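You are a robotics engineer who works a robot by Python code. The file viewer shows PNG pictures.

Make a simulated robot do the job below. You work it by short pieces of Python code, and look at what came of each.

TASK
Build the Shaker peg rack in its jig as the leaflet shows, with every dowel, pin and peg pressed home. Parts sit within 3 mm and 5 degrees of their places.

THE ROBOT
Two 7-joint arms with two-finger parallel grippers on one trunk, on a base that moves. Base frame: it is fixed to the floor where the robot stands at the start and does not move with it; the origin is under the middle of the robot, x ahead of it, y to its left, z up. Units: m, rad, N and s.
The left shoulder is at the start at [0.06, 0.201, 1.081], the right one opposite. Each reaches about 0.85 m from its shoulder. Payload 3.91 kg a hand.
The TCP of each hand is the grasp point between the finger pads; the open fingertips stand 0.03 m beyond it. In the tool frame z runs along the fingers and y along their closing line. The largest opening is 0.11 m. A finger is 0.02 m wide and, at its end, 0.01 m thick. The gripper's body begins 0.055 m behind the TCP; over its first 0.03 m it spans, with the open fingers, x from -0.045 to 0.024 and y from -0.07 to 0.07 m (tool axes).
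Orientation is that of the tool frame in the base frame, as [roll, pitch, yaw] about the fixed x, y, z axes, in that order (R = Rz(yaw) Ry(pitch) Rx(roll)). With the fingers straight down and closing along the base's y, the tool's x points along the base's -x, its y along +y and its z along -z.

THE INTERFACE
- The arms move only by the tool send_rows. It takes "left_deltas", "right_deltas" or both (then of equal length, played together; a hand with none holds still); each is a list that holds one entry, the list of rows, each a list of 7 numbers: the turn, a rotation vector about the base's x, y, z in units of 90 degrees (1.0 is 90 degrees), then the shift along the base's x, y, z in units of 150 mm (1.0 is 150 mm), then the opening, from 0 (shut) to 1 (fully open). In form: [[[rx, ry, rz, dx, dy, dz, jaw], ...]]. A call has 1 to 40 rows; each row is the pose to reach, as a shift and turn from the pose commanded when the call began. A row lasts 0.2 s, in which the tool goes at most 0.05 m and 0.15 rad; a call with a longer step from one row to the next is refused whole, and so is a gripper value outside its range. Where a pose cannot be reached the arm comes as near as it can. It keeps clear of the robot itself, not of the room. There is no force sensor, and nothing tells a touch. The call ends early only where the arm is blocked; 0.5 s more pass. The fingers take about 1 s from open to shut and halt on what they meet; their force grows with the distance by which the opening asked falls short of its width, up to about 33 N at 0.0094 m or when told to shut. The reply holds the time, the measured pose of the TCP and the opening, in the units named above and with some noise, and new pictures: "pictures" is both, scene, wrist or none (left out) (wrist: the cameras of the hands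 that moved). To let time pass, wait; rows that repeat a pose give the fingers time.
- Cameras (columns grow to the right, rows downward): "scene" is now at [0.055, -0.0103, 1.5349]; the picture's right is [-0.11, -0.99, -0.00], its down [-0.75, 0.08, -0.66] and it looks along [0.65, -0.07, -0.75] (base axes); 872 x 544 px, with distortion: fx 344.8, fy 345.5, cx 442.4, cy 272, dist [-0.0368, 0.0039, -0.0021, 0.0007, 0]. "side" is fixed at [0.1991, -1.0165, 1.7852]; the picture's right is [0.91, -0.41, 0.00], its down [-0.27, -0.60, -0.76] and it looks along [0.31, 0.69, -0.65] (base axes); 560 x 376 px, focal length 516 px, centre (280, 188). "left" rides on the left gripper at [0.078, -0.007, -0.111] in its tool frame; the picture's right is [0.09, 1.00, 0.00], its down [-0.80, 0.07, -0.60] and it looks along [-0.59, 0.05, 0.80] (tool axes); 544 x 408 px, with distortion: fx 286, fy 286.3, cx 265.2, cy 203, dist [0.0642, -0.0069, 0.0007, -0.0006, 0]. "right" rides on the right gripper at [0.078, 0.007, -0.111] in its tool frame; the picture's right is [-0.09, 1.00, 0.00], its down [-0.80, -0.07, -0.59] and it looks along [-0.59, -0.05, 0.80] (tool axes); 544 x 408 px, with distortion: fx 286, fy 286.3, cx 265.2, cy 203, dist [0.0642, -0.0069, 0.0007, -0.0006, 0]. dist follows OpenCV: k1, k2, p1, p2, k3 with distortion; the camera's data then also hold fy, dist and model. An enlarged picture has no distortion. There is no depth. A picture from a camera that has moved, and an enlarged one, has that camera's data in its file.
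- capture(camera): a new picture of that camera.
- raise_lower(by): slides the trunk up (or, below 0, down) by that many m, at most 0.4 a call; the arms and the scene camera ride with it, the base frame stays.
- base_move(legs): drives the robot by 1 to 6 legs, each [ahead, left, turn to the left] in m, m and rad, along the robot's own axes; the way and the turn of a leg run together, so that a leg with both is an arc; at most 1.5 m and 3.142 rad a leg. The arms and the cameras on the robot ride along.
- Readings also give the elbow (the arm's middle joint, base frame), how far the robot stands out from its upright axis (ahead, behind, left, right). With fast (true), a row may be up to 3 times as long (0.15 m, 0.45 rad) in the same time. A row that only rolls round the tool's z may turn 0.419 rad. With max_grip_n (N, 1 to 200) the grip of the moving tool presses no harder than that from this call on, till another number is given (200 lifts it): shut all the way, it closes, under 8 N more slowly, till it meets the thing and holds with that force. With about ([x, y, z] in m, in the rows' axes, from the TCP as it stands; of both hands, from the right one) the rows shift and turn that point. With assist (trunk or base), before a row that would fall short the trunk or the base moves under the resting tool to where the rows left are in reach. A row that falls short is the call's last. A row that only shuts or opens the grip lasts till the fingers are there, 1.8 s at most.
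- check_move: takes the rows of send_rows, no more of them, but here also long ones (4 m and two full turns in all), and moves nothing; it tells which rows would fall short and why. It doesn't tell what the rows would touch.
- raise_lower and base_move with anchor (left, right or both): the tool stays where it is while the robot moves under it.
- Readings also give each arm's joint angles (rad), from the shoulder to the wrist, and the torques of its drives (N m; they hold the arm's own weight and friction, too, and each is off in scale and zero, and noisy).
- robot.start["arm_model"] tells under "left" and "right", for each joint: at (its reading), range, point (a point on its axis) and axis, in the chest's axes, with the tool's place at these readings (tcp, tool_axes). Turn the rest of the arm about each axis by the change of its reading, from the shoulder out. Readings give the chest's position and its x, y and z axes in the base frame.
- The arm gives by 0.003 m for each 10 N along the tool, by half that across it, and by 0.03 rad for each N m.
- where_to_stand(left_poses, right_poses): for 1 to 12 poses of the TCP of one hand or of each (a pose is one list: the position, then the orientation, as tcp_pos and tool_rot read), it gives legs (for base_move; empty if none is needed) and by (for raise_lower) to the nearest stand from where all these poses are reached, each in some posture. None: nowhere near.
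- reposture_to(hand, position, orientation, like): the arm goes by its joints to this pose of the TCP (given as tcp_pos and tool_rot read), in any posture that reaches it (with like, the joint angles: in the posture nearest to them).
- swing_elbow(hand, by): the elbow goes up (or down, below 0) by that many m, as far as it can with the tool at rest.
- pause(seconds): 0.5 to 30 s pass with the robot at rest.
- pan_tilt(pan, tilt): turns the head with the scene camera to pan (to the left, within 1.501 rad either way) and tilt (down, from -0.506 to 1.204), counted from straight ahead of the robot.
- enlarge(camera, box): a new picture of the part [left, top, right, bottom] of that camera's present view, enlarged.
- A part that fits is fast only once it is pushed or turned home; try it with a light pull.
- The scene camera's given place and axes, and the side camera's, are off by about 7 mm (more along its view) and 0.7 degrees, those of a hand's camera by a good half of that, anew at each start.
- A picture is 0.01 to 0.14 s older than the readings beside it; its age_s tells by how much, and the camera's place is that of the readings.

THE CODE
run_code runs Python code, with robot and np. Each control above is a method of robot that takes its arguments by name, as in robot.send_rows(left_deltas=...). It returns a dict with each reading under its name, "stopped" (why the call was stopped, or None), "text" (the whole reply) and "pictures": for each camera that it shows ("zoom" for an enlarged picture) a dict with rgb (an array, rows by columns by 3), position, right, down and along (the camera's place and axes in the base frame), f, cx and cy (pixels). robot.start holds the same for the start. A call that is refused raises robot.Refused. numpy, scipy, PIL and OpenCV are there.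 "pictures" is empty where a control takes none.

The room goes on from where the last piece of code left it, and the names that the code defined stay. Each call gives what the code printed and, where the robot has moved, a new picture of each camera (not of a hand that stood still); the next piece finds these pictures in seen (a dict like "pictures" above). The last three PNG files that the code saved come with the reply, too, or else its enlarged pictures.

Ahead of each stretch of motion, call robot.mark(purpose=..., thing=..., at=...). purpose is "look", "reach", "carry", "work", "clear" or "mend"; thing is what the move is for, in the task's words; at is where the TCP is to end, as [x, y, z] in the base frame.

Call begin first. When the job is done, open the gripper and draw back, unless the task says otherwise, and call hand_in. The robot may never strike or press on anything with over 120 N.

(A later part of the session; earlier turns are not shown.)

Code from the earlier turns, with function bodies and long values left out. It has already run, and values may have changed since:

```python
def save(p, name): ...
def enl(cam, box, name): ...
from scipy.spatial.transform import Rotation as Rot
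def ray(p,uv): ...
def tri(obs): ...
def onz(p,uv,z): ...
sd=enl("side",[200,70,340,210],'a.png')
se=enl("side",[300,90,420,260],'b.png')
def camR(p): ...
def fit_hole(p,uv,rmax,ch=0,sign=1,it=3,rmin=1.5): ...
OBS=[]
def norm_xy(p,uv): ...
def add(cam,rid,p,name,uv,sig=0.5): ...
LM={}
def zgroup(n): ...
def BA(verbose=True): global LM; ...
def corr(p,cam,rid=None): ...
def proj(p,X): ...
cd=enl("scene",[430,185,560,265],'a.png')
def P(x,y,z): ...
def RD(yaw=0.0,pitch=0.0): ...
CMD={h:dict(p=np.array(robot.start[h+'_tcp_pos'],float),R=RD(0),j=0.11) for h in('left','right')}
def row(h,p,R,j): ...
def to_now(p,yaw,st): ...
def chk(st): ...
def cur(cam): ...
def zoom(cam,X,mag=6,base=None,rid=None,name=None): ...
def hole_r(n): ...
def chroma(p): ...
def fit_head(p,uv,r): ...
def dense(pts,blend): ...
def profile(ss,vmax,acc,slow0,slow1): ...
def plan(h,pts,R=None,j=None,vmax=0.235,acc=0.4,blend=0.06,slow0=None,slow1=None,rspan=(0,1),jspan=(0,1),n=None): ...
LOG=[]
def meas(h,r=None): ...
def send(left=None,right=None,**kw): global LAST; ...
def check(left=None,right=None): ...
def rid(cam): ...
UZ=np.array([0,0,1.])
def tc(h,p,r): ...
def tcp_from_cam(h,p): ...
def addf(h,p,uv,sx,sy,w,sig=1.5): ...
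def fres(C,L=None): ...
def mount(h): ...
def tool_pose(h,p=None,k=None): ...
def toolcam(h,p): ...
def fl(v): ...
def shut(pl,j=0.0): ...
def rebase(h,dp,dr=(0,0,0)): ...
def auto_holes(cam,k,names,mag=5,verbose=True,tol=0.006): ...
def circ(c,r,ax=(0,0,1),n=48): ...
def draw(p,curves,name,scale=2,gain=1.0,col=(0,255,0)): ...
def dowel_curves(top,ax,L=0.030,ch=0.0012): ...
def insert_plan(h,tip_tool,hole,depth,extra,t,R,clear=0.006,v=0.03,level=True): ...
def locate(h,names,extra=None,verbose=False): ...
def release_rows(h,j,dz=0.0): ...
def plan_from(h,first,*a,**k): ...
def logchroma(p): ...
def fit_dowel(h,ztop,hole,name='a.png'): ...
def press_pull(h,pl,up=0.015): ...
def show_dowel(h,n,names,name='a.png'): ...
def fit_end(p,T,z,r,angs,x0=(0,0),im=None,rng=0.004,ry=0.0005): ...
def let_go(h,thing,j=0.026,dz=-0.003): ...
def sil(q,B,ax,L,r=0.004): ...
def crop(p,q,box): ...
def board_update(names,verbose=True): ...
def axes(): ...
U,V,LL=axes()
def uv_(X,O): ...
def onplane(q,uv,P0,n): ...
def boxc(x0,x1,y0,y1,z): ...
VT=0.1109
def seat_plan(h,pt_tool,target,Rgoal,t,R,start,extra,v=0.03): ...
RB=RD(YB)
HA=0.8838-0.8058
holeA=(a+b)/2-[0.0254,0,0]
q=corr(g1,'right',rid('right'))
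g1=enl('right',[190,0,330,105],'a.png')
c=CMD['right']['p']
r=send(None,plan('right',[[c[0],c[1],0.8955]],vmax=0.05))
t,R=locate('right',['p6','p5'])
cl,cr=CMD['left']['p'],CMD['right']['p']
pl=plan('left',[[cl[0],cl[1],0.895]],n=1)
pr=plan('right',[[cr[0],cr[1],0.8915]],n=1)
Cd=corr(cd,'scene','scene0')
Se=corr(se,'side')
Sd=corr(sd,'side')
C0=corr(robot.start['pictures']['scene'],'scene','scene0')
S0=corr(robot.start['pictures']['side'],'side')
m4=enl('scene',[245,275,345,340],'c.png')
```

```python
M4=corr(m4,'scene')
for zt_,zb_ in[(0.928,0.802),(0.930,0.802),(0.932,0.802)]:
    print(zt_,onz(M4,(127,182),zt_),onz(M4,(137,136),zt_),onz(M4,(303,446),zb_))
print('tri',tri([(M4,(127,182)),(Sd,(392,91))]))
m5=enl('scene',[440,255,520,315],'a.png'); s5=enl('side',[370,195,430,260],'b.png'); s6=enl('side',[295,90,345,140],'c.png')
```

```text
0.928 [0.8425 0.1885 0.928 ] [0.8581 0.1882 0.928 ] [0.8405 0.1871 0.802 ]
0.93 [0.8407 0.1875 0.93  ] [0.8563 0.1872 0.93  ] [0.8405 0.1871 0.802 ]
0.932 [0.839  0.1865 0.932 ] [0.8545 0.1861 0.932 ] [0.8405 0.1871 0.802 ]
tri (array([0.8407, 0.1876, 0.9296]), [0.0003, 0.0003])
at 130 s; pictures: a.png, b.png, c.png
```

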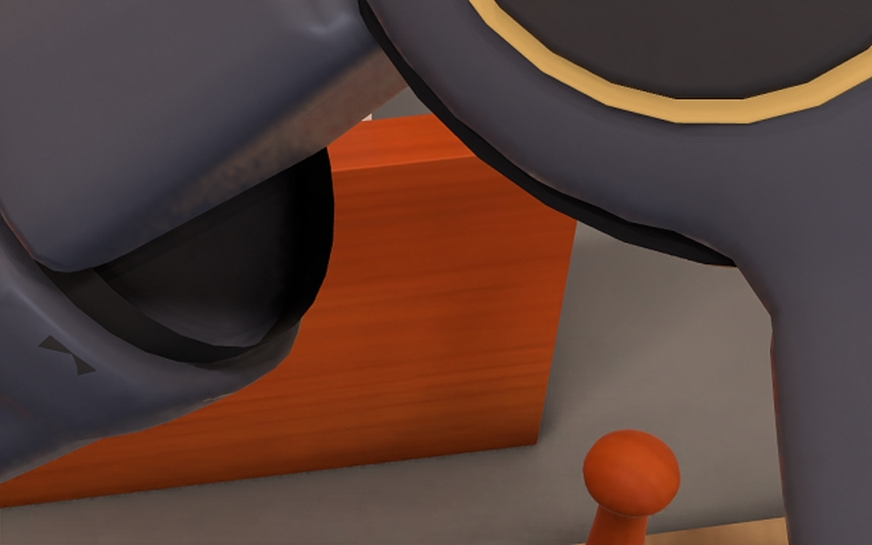

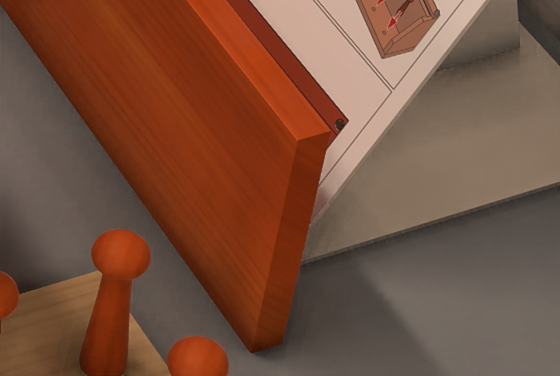

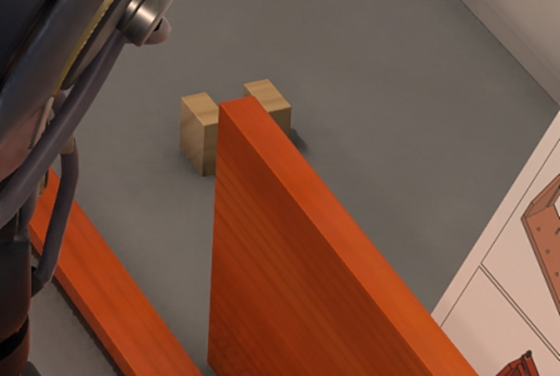

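```python
M5=corr(m5,'scene'); S5=corr(s5,'side')
print(onz(M5,(536,443),0.802), tri([(M5,(536,443)),(S5,(251,351))]), onz(S5,(296,139),0.93),onz(S5,(330,133),0.93))
SRf=onz(M5,(536,443),0.802); SLf=np.array([0.8406,0.1873,0.802]); Us=SLf-SRf; SLEN=np.linalg.norm(Us); Us/=SLEN; Vs=np.array([Us[1],-Us[0],0]); YS=np.arctan2(Vs[1],Vs[0]); print(SLEN,YS)
GE=0.036
gL=SLf+Vs*0.0078-Us*GE; gR=SRf+Vs*0.0078+Us*GE; gL[2]=gR[2]=0.930+0.003-0.055; print(gL,gR)
def turn_between(pl,R0_,R1_,i0,i1):
    n=i1-i0; w=np.minimum(1,np.minimum(np.arange(n)+1,n-np.arange(n))/2.2); a=np.r_[np.zeros(i0),np.cumsum(w)/w.sum(),np.ones(len(pl)-i1)]
    rv=(R1_*R0_.inv()).as_rotvec(); print('max turn/row',np.linalg.norm(rv)*np.diff(a).max())
    return [(p,Rot.from_rotvec(rv*x)*R0_,j) for (p,_,j),x in zip(pl,a)]
def timed(h,pts,segs,j=None,blend=0.04):
    """smooth path through pts; segs = [(path length fraction reached, row)] knots"""
    from scipy.interpolate import PchipInterpolator
    c=CMD[h]; P_,ss=dense([c['p']]+list(pts),blend); N=segs[-1][1]
    kx=np.r_[-1,0,[s[1] for s in segs],N+1]; ky=np.r_[0,0,[s[0] if s[0]>=0 else ss[-1]+s[0] for s in segs[:-1]],ss[-1],ss[-1]]
    s=PchipInterpolator(kx,ky)(np.arange(1,N+1)); j=c['j'] if j is None else j
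    return [(np.array([np.interp(x,ss,P_[:,i]) for i in range(3)]),c['R'],c['j']+(j-c['j'])*np.clip((k-4)/6,0,1)) for k,x in enumerate(s)]
cl,cr=CMD['left']['p'],CMD['right']['p']
pl=timed('left',[[cl[0],cl[1],1.03],[gL[0],gL[1],1.02],gL],[(0.10,4),(-0.105,17),(-0.012,21),(0,23)])
pr=timed('right',[[cr[0],cr[1],1.03],[gR[0],gR[1],1.02],gR-[0.001,0.001,0.001]],[(0.10,4),(-0.105,17),(-0.012,21),(0,23)])
pl=turn_between(pl,CMD['left']['R'],RD(YS-np.pi/2),4,17); pr=turn_between(pr,CMD['right']['R'],RD(YS+np.pi/2),4,17)
for a,b in zip(pl,pr): print(a[0],b[0])
print(check(pl,pr))
# rehearse the carry for reach only
hl=LM['dR1']+U*(0.272+SLEN/2-GE)+V*0.0855; hr=LM['dR1']+U*(0.272-SLEN/2+GE)+V*0.0855
ex_l=[(np.r_[gL[:2],1.05],pl[-1][1],0),(np.r_[hl[:2],1.05],pl[-1][1],0),(np.r_[hl[:2],0.88],pl[-1][1],0)]
ex_r=[(np.r_[gR[:2],1.05],pr[-1][1],0),(np.r_[hr[:2],1.05],pr[-1][1],0),(np.r_[hr[:2],0.88],pr[-1][1],0)]
print(check(pl+ex_l,pr+ex_r))
```

```text
[ 0.8085 -0.3462  0.802 ] (array([ 0.8094, -0.3464,  0.8015]), [0.0005, 0.0005]) [ 0.8091 -0.3462  0.93  ] [ 0.8236 -0.3489  0.93  ]
0.5344415042901437 -0.060127222787430205
[0.8462 0.1509 0.878 ] [ 0.8184 -0.3107  0.878 ]
max turn/row 0.13420323348922816
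max turn/row 0.13277257784698346
[0.647  0.5146 0.9053] [ 0.619  -0.0282  0.9021]
[0.647  0.5146 0.9308] [ 0.619  -0.0282  0.928 ]
[0.647  0.5146 0.9634] [ 0.619  -0.0282  0.9607]
[0.6471 0.5144 0.995 ] [ 0.619  -0.0282  0.9915]
[0.6528 0.504  1.0215] [ 0.6236 -0.0347  1.0175]
[0.6677 0.4767 1.029 ] [ 0.6386 -0.0559  1.0287]
[0.6845 0.446  1.0281] [ 0.656  -0.0806  1.0281]
[0.7022 0.4138 1.0272] [ 0.674  -0.106   1.0272]
[0.7204 0.3805 1.0263] [ 0.6923 -0.132   1.0263]
[0.739  0.3466 1.0254] [ 0.7108 -0.1582  1.0254]
[0.7577 0.3126 1.0244] [ 0.7293 -0.1844  1.0245]
[0.7761 0.2788 1.0235] [ 0.7476 -0.2104  1.0235]
[0.7942 0.2459 1.0226] [ 0.7657 -0.236   1.0226]
[0.8115 0.2142 1.0217] [ 0.7834 -0.261   1.0218]
[0.8279 0.1843 1.0209] [ 0.8004 -0.2851  1.0204]
[0.8417 0.1591 1.0095] [ 0.8141 -0.3048  1.0071]
[0.8462 0.151  0.983 ] [ 0.8181 -0.3109  0.982 ]
[0.8462 0.1509 0.955 ] [ 0.818  -0.3112  0.9547]
[0.8462 0.1509 0.9275] [ 0.8178 -0.3114  0.9271]
[0.8462 0.1509 0.9045] [ 0.8176 -0.3115  0.9038]
[0.8462 0.1509 0.89  ] [ 0.8175 -0.3116  0.889 ]
[0.8462 0.1509 0.8818] [ 0.8175 -0.3117  0.8808]
[0.8462 0.1509 0.878 ] [ 0.8174 -0.3117  0.877 ]
every row is in reach
every row is in reach
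at 130 s; pictures: scene, side
```

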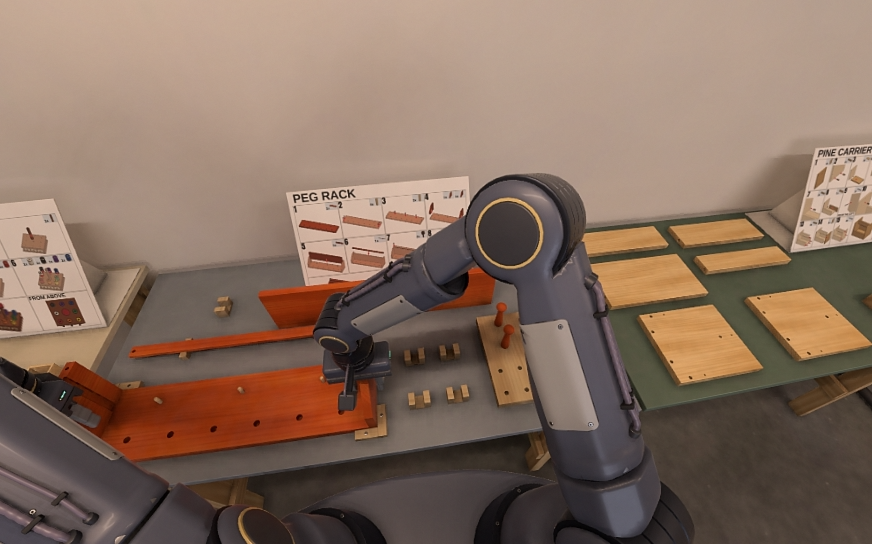

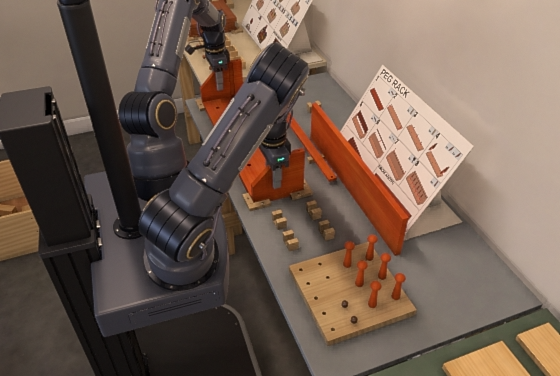

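```python
robot.mark(purpose="reach",thing="shelf",at=fl(gL))
r=send(shut(pl),shut(pr)); print(r['text'])
for h in('left','right'): t,R=tool_pose(h); print(t,R.as_euler('xyz'))
eL=enl('left',[190,20,330,160],'a.png'); eR=enl('right',[190,30,330,170],'b.png')
```

```text
left t 136.4 at [0.8471 0.1489 0.8788] meas-cmd mm [ 0.9 -2.   0.8] rot mrad [ 1.  6. -4.] w 0.0157
right t 136.4 at [ 0.8178 -0.3135  0.8767] meas-cmd mm [ 0.4 -1.8 -0.3] rot mrad [ 6.  3. -1.] w 0.0158
t: 136.4
left_tcp_pos: [0.8471, 0.1489, 0.8788]
left_tool_rot: [-3.136, -0.001, 1.507]
left_gripper_width: 0.0157
left_joint angles: [0.138, 0.852, -0.086, 1.349, -0.358, 0.906, -1.51]
left_joint torques: [-6.16, -17.84, 1.64, -4.55, 0.14, 0.09, -0.08]
left_elbow: [0.6015, 0.1802, 1.2787]
right_tcp_pos: [0.8178, -0.3135, 0.8767]
right_tool_rot: [3.138, 0.006, -1.632]
right_gripper_width: 0.0158
right_joint angles: [0.213, 1.031, 0.51, 1.311, -0.899, 1.105, -1.009]
right_joint torques: [-7.87, -17.25, 5.26, -3.51, 0.27, -0.37, 0.16]
right_elbow: [0.5718, -0.4494, 1.221]
left joints allow a turn about the tool's z of: [1.745, -5.236]
right joints allow a turn about the tool's z of: [5.061, -2.094]
trunk travel left (down, up): [-0.525, 0.065]
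robot x, y, heading: [0.2625, -0.0999, -0.095]
stands out: [0.633, 0.287, 0.407, 0.399]
chest position: [0.2648, -0.0999, 1.0799]
chest axes: [[0.9952, -0.0981, -0.0028], [0.0981, 0.9952, -0.0001], [0.0028, -0.0002, 1.0]]
head pan, tilt: [-0.112, 0.852]
[0.8466 0.1503 0.8783] [-3.1369  0.0002  1.5103]
[ 0.8177 -0.3147  0.8787] [ 3.1369  0.0051 -1.6342]
at 136 s; pictures: scene, right, left, side, a.png, b.png
```

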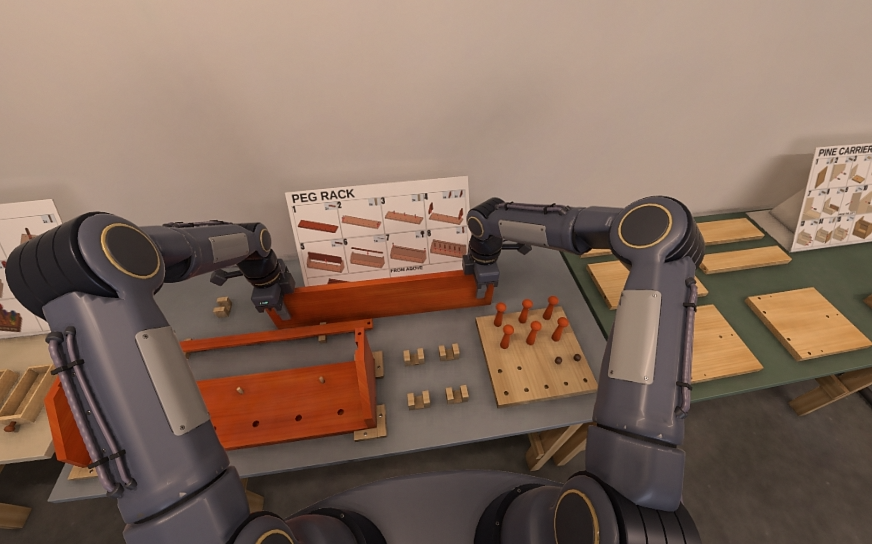

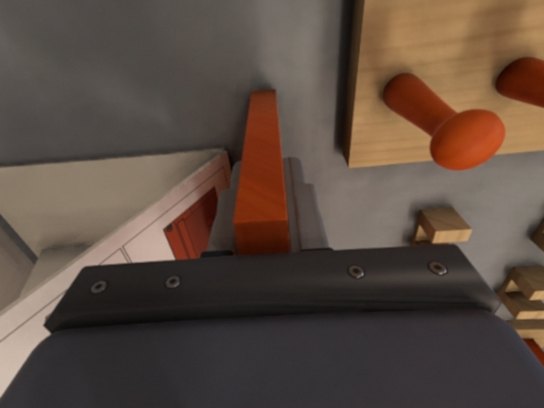

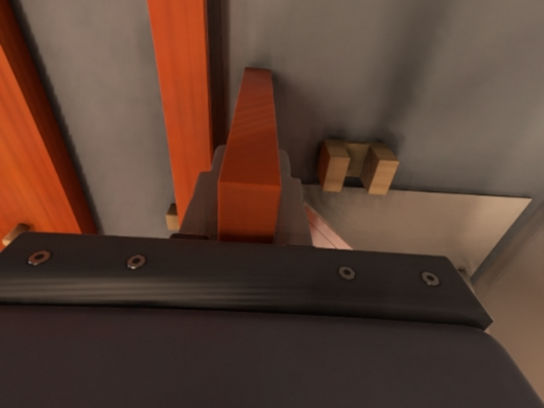

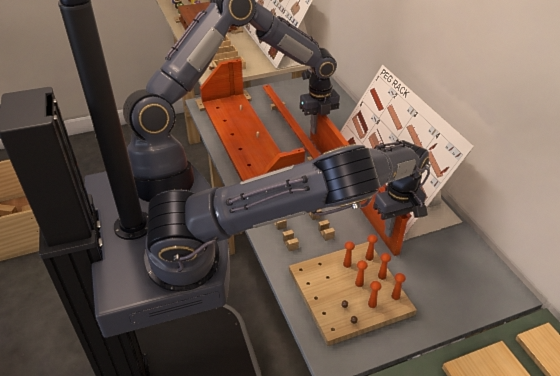

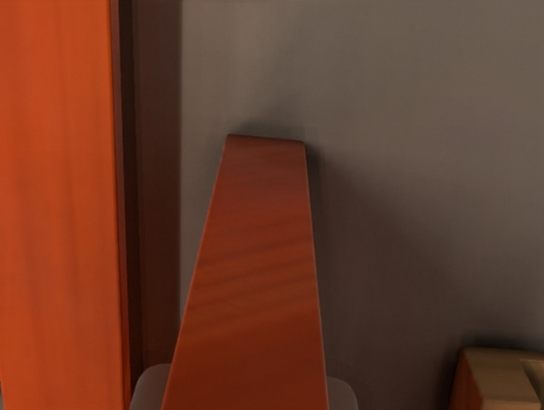

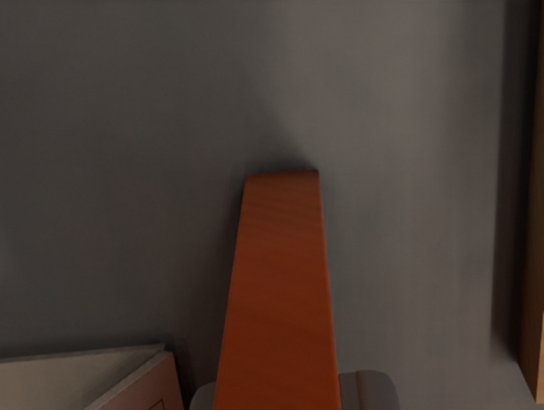

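```python
END={}
for h,p,cs,z in[('left',eL,[(226.5,134),(304.5,141)],0.0765),('right',eR,[(244.5,178),(319,170)],0.0757)]:
    T=toolcam(h,p); a,b=[onz(T,c,z) for c in cs]; END[h]=(a+b)/2; print(h,a,b,np.linalg.norm(a-b))
    t,R=tool_pose(h); t=(t+meas(h)[0])/2; print('  world',t+R.apply(END[h]))
    END[h+'w']=t+R.apply(END[h])
print('length',np.linalg.norm(END['leftw']-END['rightw']))
board_update(['p4','p5','p6']); U,V,LL=axes(); YB=np.arctan2(V[1],V[0]); RB=RD(YB)
LM['tR']=LM['dR1']+V*VT+UZ*0.130; LM['tL']=LM['dL1']+V*VT+UZ*0.130
n0=len(OBS); auto_holes('scene',rid('scene'),['tR','tL']); del OBS[n0:]
C0_=(END['leftw']+END['rightw'])/2; d=END['leftw']-END['rightw']; yaw0=np.arctan2(-d[0],d[1])
C1_=LM['s2']+UZ*(0.130+0.008); dyaw=YB-yaw0; print(C0_,C1_,dyaw)
def rigid_plan(pts,dyaw,C0_,**k):
    old=CMD['left']; CMD['left']=dict(p=C0_,R=Rot.identity(),j=0)
    try: base=plan('left',pts,Rot.from_rotvec([0,0,dyaw]),**k)
    finally: CMD['left']=old
    return [[(p+Rr.apply(CMD[h]['p']-C0_),Rr*CMD[h]['R'],CMD[h]['j']) for p,Rr,_ in base] for h in('left','right')]
pl,pr=rigid_plan([C0_+UZ*0.07,[C0_[0]-0.012,C0_[1]+0.10,C1_[2]+0.022],[C1_[0],C1_[1],C1_[2]+0.022],C1_],dyaw,C0_,vmax=0.17,acc=0.3,blend=[0.04,0.05,0.02],slow0=(0.005,0.05),slow1=(0.01,0.04),rspan=(0.2,0.8))
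for a,b in zip(pl,pr): print(a[0],b[0])
print(check(pl,pr))
```

```text
left [ 0.0392 -0.0079  0.0765] [0.0392 0.0078 0.0765] 0.015704917712024747
  world [0.8488 0.1888 0.802 ]
right [ 0.0345 -0.008   0.0757] [0.0347 0.008  0.0757] 0.016057721309826994
  world [ 0.8153 -0.3482  0.8018]
length 0.5380196532876399
board from ['p4', 'p5', 'p6'] shift mm [-1.06 -0.32] turn mrad 0.47
scene tR off mm [-0.3  0.3] dia 6.54 0.03 1.0 True
scene tL off mm [0.9 0.9] dia 12.97 1.58 0.81 False
[ 0.832  -0.0797  0.8019] [0.6808 0.2418 0.9561] 0.012145235584494082
[0.8462 0.1509 0.8837] [ 0.8174 -0.3117  0.8827]
[0.8462 0.1509 0.9003] [ 0.8174 -0.3117  0.8993]
[0.846  0.1528 0.9284] [ 0.8172 -0.3098  0.9274]
[0.8445 0.1649 0.9595] [ 0.8158 -0.2977  0.9585]
[0.8419 0.1861 0.9853] [ 0.8133 -0.2765  0.9843]
[0.8389 0.209  1.0097] [ 0.8108 -0.2536  1.0087]
[0.8345 0.233  1.0327] [ 0.8071 -0.2296  1.0317]
[0.8242 0.2608 1.0484] [ 0.7975 -0.2019  1.0474]
[0.8083 0.2899 1.0541] [ 0.7823 -0.1729  1.0531]
[0.7901 0.3184 1.0542] [ 0.7649 -0.1445  1.0532]
[0.7719 0.3468 1.0542] [ 0.7474 -0.116   1.0532]
[0.7537 0.3752 1.0542] [ 0.7298 -0.0876  1.0532]
[0.7356 0.4037 1.0542] [ 0.7122 -0.0592  1.0532]
[0.7176 0.4321 1.0542] [ 0.6945 -0.0308  1.0532]
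[0.7018 0.4574 1.0541] [ 0.6786 -0.0055  1.0531]
[0.6935 0.4705 1.0458] [0.6704 0.0076 1.0448]
[0.6923 0.4725 1.0374] [0.6691 0.0096 1.0364]
[0.6922 0.4726 1.0322] [0.669  0.0097 1.0312]
every row is in reach
at 136 s; pictures: scene, side, 522_zoom.png, 524_zoom.png, 525_zoom.png
```

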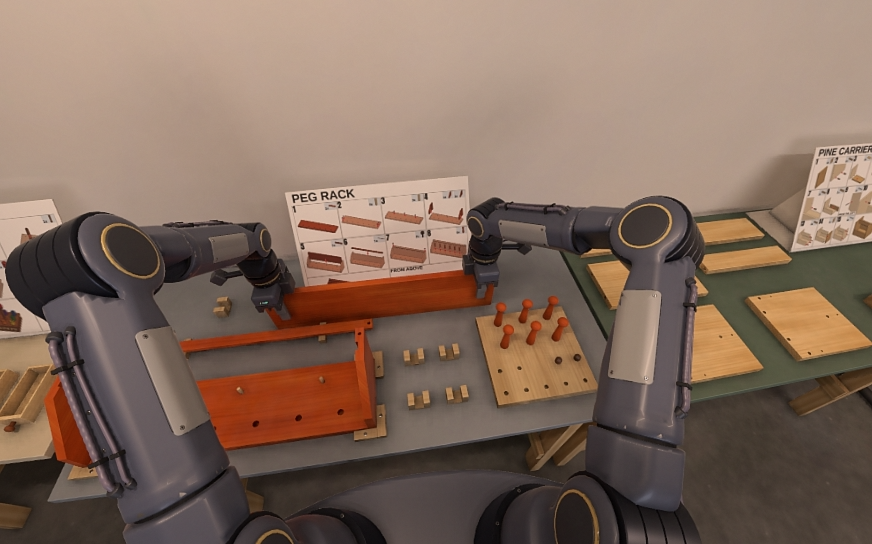

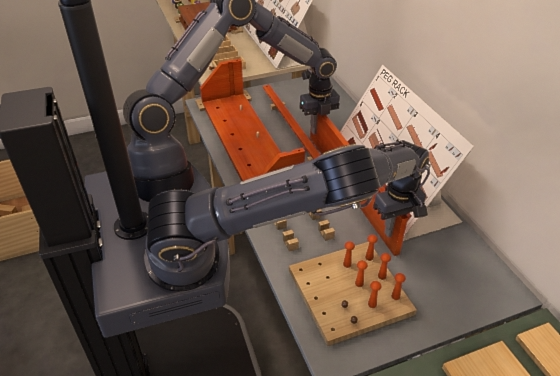

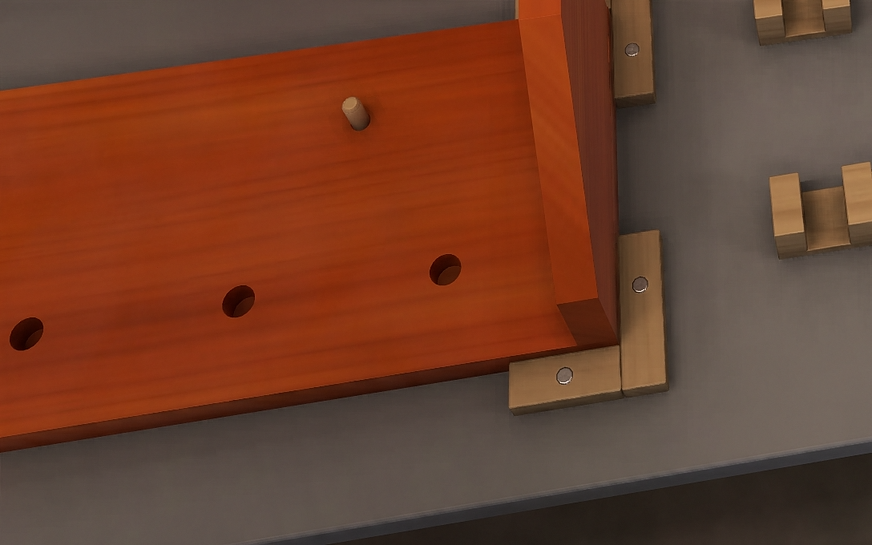

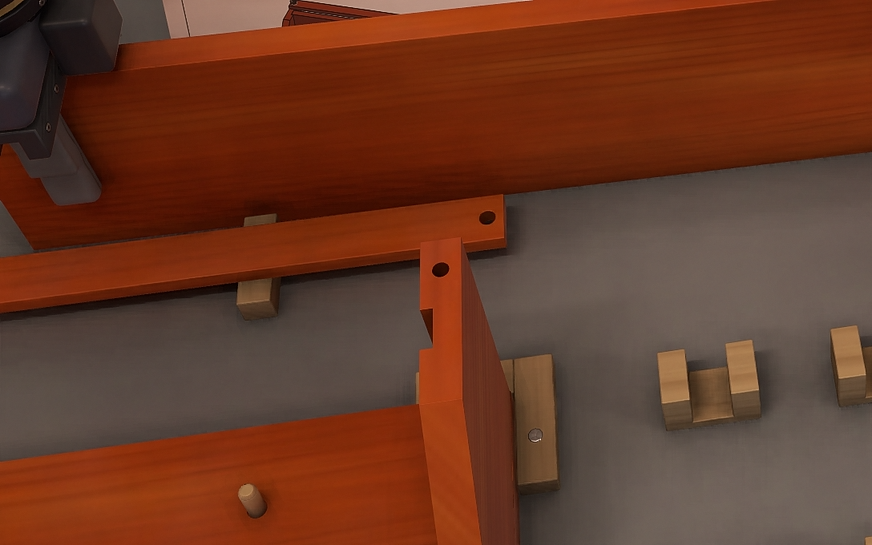

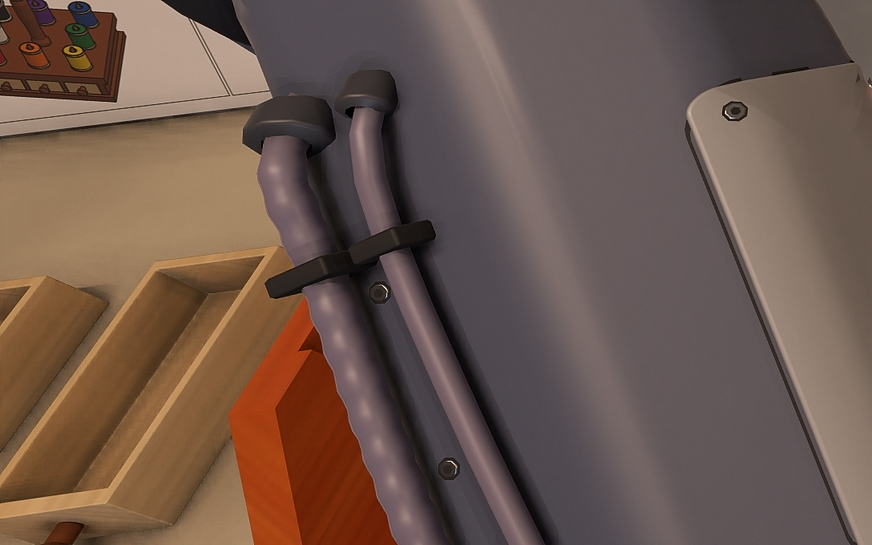

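```python
robot.mark(purpose="carry",thing="shelf",at=fl(pl[-1][0]))
r=send(pl,pr)
eL=enl('left',[205,25,315,110],'a.png'); eR=enl('right',[205,45,315,130],'b.png')
```

```text
left t 140.4 at [0.693  0.4744 1.0306] meas-cmd mm [ 0.8  1.8 -1.6] rot mrad [-4.  3. -2.] w 0.0157
right t 140.4 at [0.6691 0.0109 1.0303] meas-cmd mm [ 0.1  1.2 -0.9] rot mrad [ 1.  3. -4.] w 0.0158
at 140 s; pictures: scene, right, left, side, a.png, b.png
```

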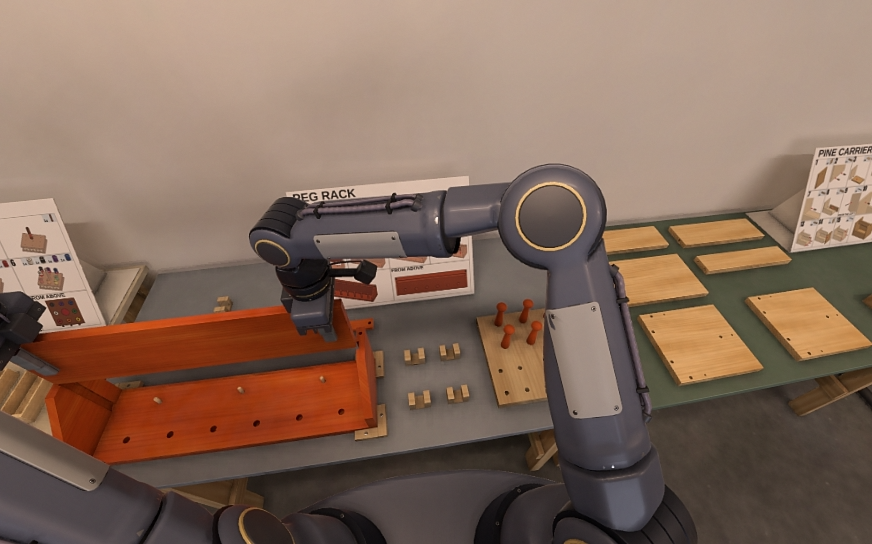

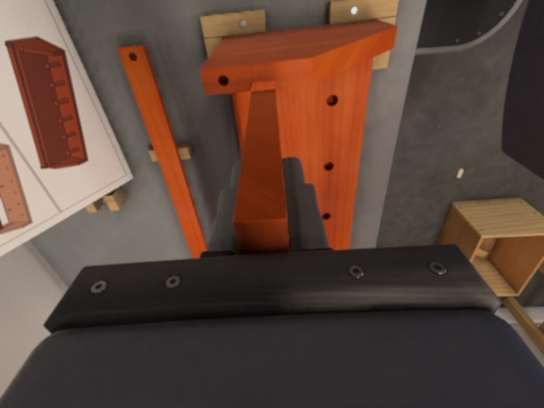

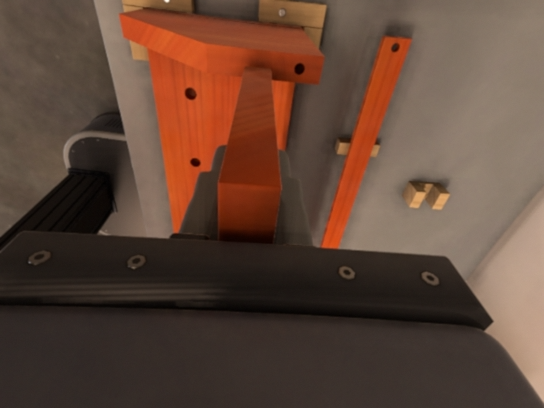

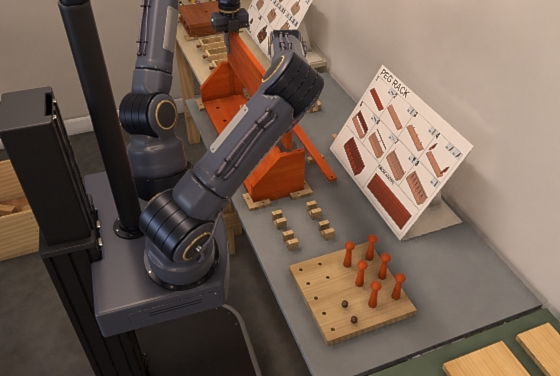

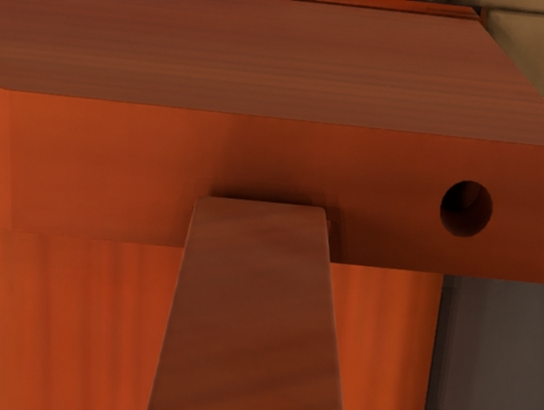

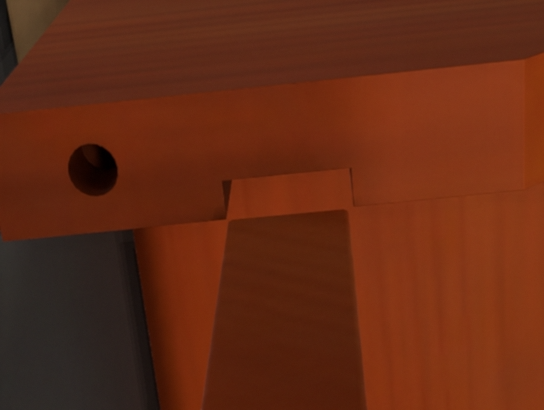

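```python
def end_err(h,p,corners,hole,extra=()):
    n='tL' if h=='left' else 'tR'; sg=1 if h=='left' else -1
    t,R=locate(h,[n,'p1','p2','p3','rL'] if h=='left' else [n,'p6','p5','p4','rR']); q=corr(p,h,rid(h)); T=toolcam(h,p)
    c,ab,e,kp=fit_hole(p,hole,36,rmin=18); Hh=onz(q,c,LM[n][2]); print(' hole',uv_(Hh,LM[n]).round(2),e)
    a,b=[t+R.apply(onz(T,c_,END[h][2])) for c_ in corners]; m=(a+b)/2
    print(' corners rel hole',uv_(a,Hh).round(2),uv_(b,Hh).round(2),'mid',uv_(m,Hh).round(2), 'in tool',R.inv().apply(m-t))
    for x in extra: print('  groove',uv_(onz(q,x,LM[n][2]),Hh).round(2))
    return uv_(m,Hh),t,R
mL,tL_,RL_=end_err('left',eL,[(197.5,196),(327,207)],(466,208),[(340,263),(332,220),(10,229),(10,91)])
mR,tR_,RR_=end_err('right',eR,[(228.5,219.5),(347.5,209)],(93,169),[(223,181),(351,167.5),(226,219),(354,206)])
p=enl('scene',[325,255,480,320],'a.png'); p=enl('right',[425,140,505,200],'b.png'); p=enl('side',[335,130,440,240],'c.png')
```

```text
left55 ['tL', 'p1', 'p2', 'rL'] fix [-1.2 -1.   0.7 -4.6 -2.9  0.7] res 1.3 tcp [0.6926 0.4744 1.0311] [-3.1393  0.0097  1.5194]
 hole [-0.1   0.01  0.  ] 0.1309126424060295
 corners rel hole [ -0.21 -33.31   6.14] [ -0.07 -17.6    6.11] mid [ -0.14 -25.45   6.12] in tool [0.0396 0.0001 0.0765]
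  groove [ -7.84 -15.02   0.  ]
  groove [ -2.82 -16.57   0.  ]
  groove [ -7.45 -56.99   0.  ]
  groove [  8.13 -56.49   0.  ]
right55 ['tR', 'p6', 'p5', 'p4', 'rR'] fix [ 0.7  0.9  1.1 -0.4 -0.6 -1.2] res 0.8 tcp [0.6692 0.0109 1.0315] [ 3.1411  0.0012 -1.6222]
 hole [0.02 0.03 0.  ] 0.11416309679579766
 corners rel hole [  5.88 -17.76   7.67] [  5.96 -33.26   7.68] mid [  5.92 -25.51   7.68] in tool [ 0.0349 -0.      0.0757]
  groove [  2.99 -17.06   0.  ]
  groove [  2.82 -34.15   0.  ]
  groove [  7.89 -16.88   0.  ]
  groove [  7.75 -34.22   0.  ]
at 140 s; pictures: a.png, b.png, c.png
```

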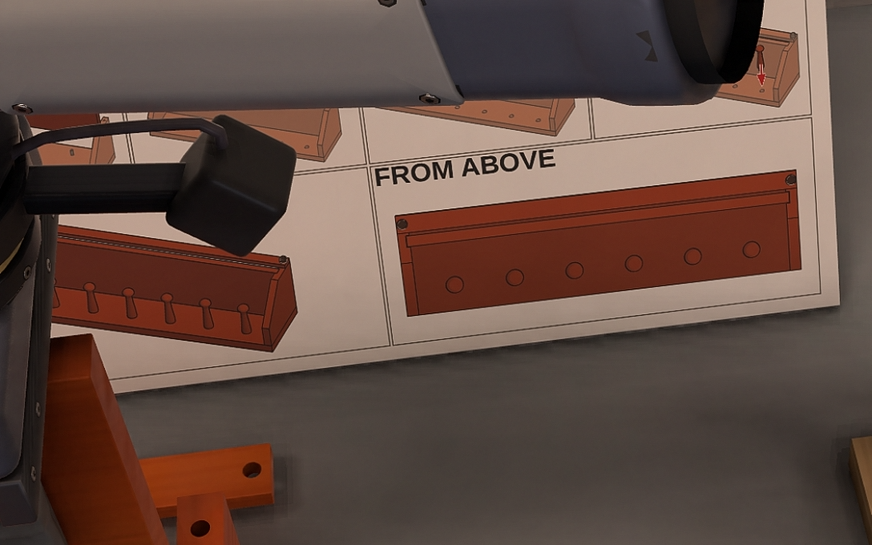

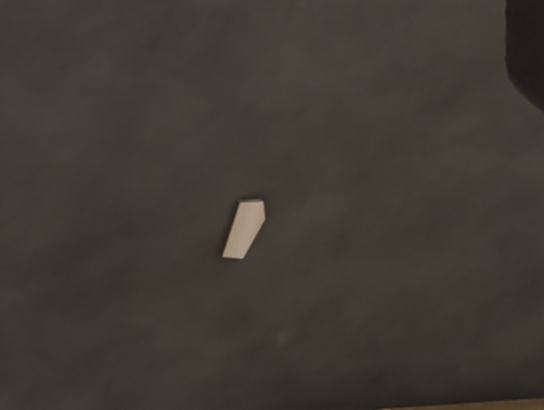

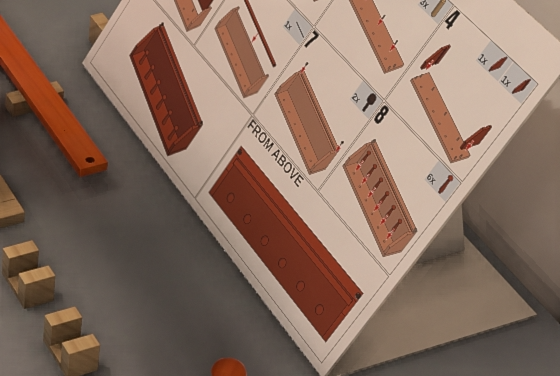

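```python
Cs=((tL_+RL_.apply(END['left']))+(tR_+RR_.apply(END['right'])))/2
CB={h:dict(CMD[h]) for h in CMD}; h0=(mL[2],mR[2])
def shelf_rows(seq,dv=(0,0)):
    out=[[],[]]
    for du,hl,hr in seq:
        dl,dr=(hl-h0[0])/1000,(hr-h0[1])/1000; Rr=Rot.from_rotvec(V*(dl-dr)/0.538)
        for i,h in enumerate(('left','right')):
            out[i].append((Cs+U*du/1000+V*dv[i]/1000+UZ*(dl+dr)/2+Rr.apply(CB[h]['p']-Cs),Rr*CB[h]['R'],0.0))
    return out
seq=[(-0.7,5.5,5),(-1.2,5,1.5),(-1.3,4.5,-2),(-1.8,4,-5),(-3.2,3.5,-6.5),(-4.2,3,-7),(-4.2,1,-7),(-4.2,-2,-7),(-4.1,-5,-7),(-3.6,-7,-7)]
DV=(-0.1,-0.1)
pl,pr=shelf_rows(seq,DV)
robot.mark(purpose="carry",thing="shelf, into the grooves",at=fl(pl[-1][0]))
r=send(pl,pr); print(r['left_joint torques'],LOG[-2]['left_joint torques']); print(r['right_joint torques'],LOG[-2]['right_joint torques'])
eL=enl('left',[205,35,315,120],'a.png'); eR=enl('right',[205,50,315,135],'b.png')
```

```text
left t 142.9 at [0.6921 0.4701 1.0178] meas-cmd mm [ 0.2  1.3 -1.1] rot mrad [-3.  1. -2.] w 0.0157
right t 142.9 at [0.6689 0.0071 1.0164] meas-cmd mm [ 0.2  1.2 -0.2] rot mrad [ 5.  0. -3.] w 0.0158
[-4.64, -17.28, 1.34, -6.28, 0.19, 0.43, -0.06] [-3.64, -17.69, 1.47, -7.11, 0.19, 0.24, -0.03]
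[-5.32, -16.81, 5.54, -5.93, 0.19, -0.39, 0.1] [-5.47, -16.77, 4.74, -6.09, 0.06, -0.1, 0.12]
at 143 s; pictures: scene, right, left, side, a.png, b.png
```

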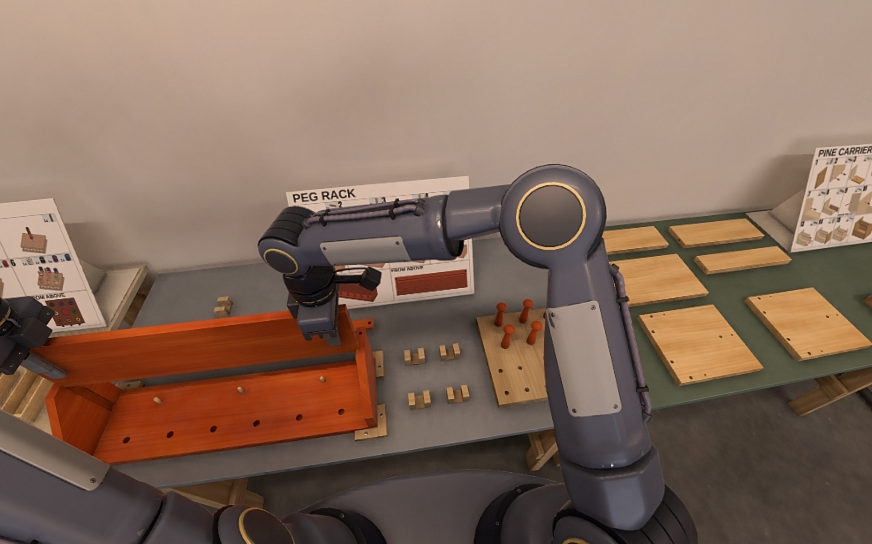

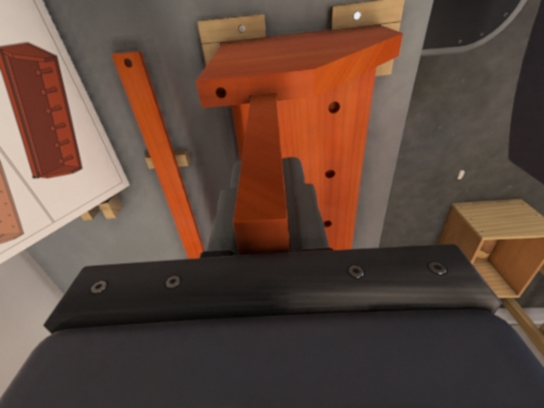

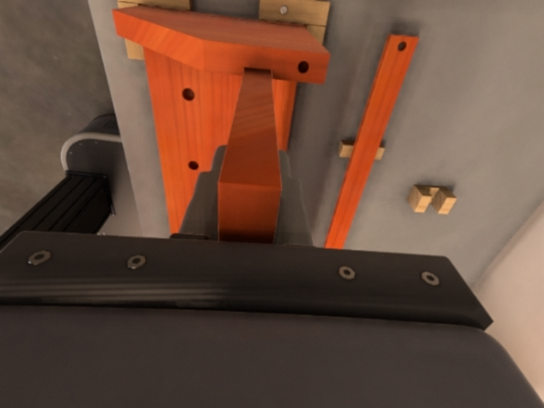

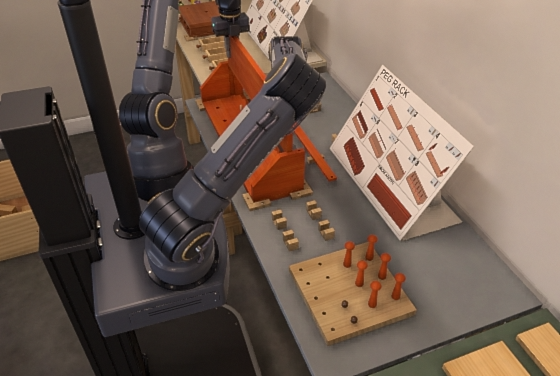

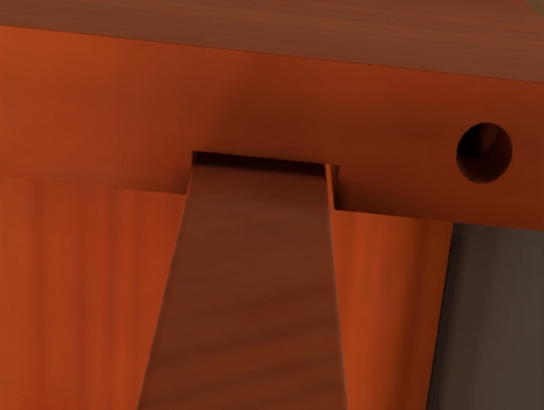

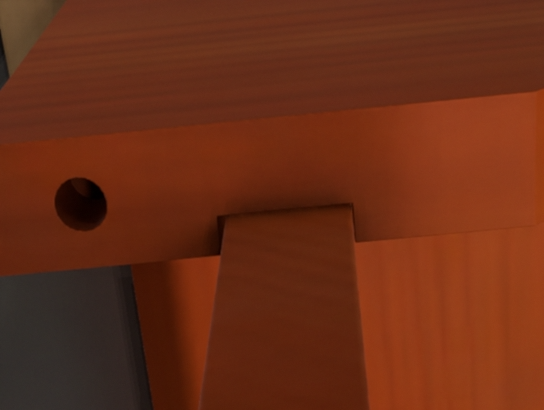

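```python
hs=[-10,-18,-30,-44,-58,-72,-85,-96,-104,-109,-113,-117,-121]
pl,pr=shelf_rows([(-3.3 if i==0 else -3.0,z,z) for i,z in enumerate(hs)],(0.3,0.15))
print(check(pl,pr))
robot.mark(purpose="carry",thing="shelf, down the grooves onto the dowels",at=fl(pl[-1][0]))
r=send(pl,pr); print(r['left_joint torques'],LOG[-2]['left_joint torques']); print(r['right_joint torques'],LOG[-2]['right_joint torques'])
p=zoom('scene',LM['s2']+UZ*0.02,3.2,name='a.png')
```

```text
every row is in reach
left t 145.8 at [0.6929 0.4704 0.9043] meas-cmd mm [ 0.6  1.  -0.6] rot mrad [-1.  1. -2.] w 0.0157
right t 145.8 at [0.6705 0.0074 0.9032] meas-cmd mm [1.5 0.9 0.6] rot mrad [ 3.  1. -0.] w 0.0158
[-4.52, -18.92, 1.31, -4.91, 0.14, 0.39, -0.05] [-4.64, -17.28, 1.34, -6.28, 0.19, 0.43, -0.06]
[-6.04, -17.53, 5.53, -5.21, 0.15, -0.44, 0.14] [-5.32, -16.81, 5.54, -5.93, 0.19, -0.39, 0.1]
at 146 s; pictures: scene, right, left, side, a.png
```

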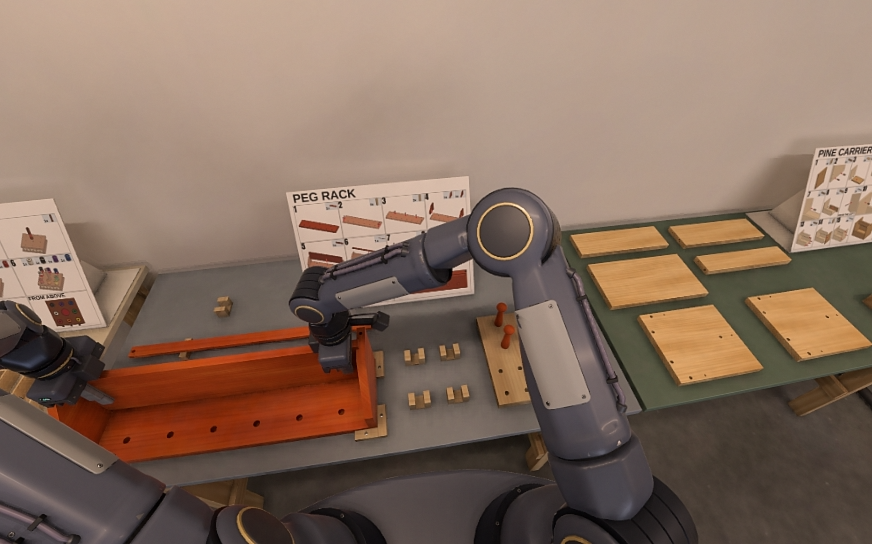

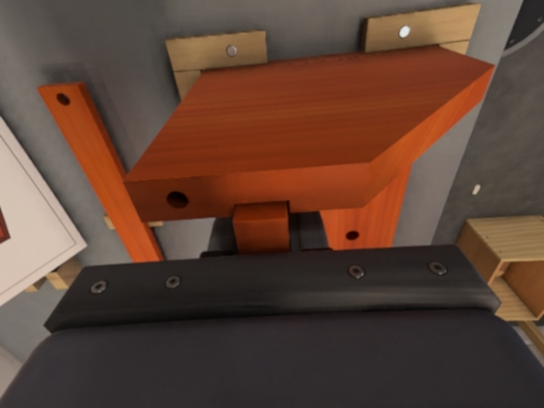

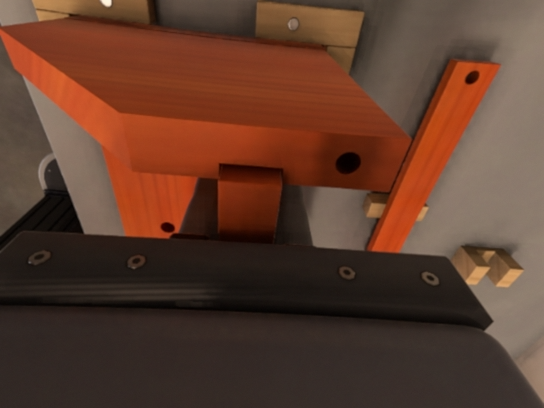

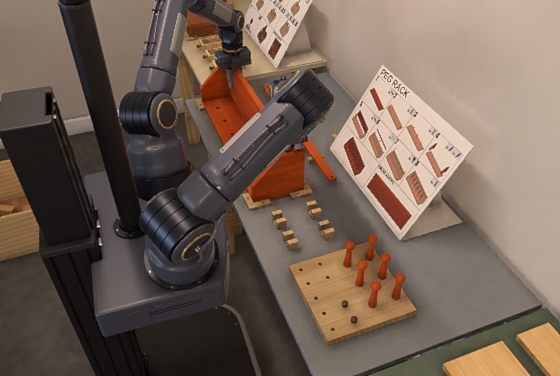

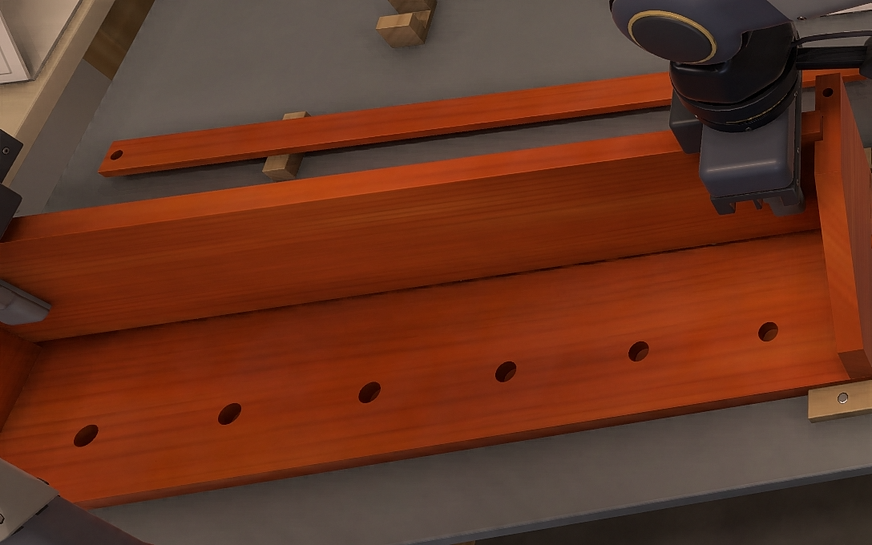

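```python
pl,pr=shelf_rows([(-3.0,z,z) for z in(-125,-130,-135,-139,-142)],(0.3,0.15))
robot.mark(purpose="work",thing="shelf, pressed down",at=fl(pl[-1][0]+UZ*0.012))
r=send(pl,pr); print(r['left_joint torques'],LOG[-2]['left_joint torques']); print(r['right_joint torques'],LOG[-2]['right_joint torques'])
eL=enl('left',[190,125,380,225],'a.png'); eR=enl('right',[150,160,340,260],'b.png'); p=zoom('scene',LM['s2']+UZ*0.02,3.2,name='c.png')
```

```text
left t 147.1 at [0.6918 0.4703 0.8968] meas-cmd mm [-0.5  0.9 12.9] rot mrad [ 2. -2. -2.] w 0.0157
right t 147.1 at [0.669  0.0073 0.8945] meas-cmd mm [-0.   0.8 12.9] rot mrad [ 3. -1.  1.] w 0.0158
[-1.15, -3.06, 0.96, 1.66, 0.26, 0.03, -0.06] [-4.52, -18.92, 1.31, -4.91, 0.14, 0.39, -0.05]
[-3.35, -3.76, -0.43, 0.13, 0.21, -0.84, 0.12] [-6.04, -17.53, 5.53, -5.21, 0.15, -0.44, 0.14]
at 147 s; pictures: scene, right, left, side, a.png, b.png, c.png
```

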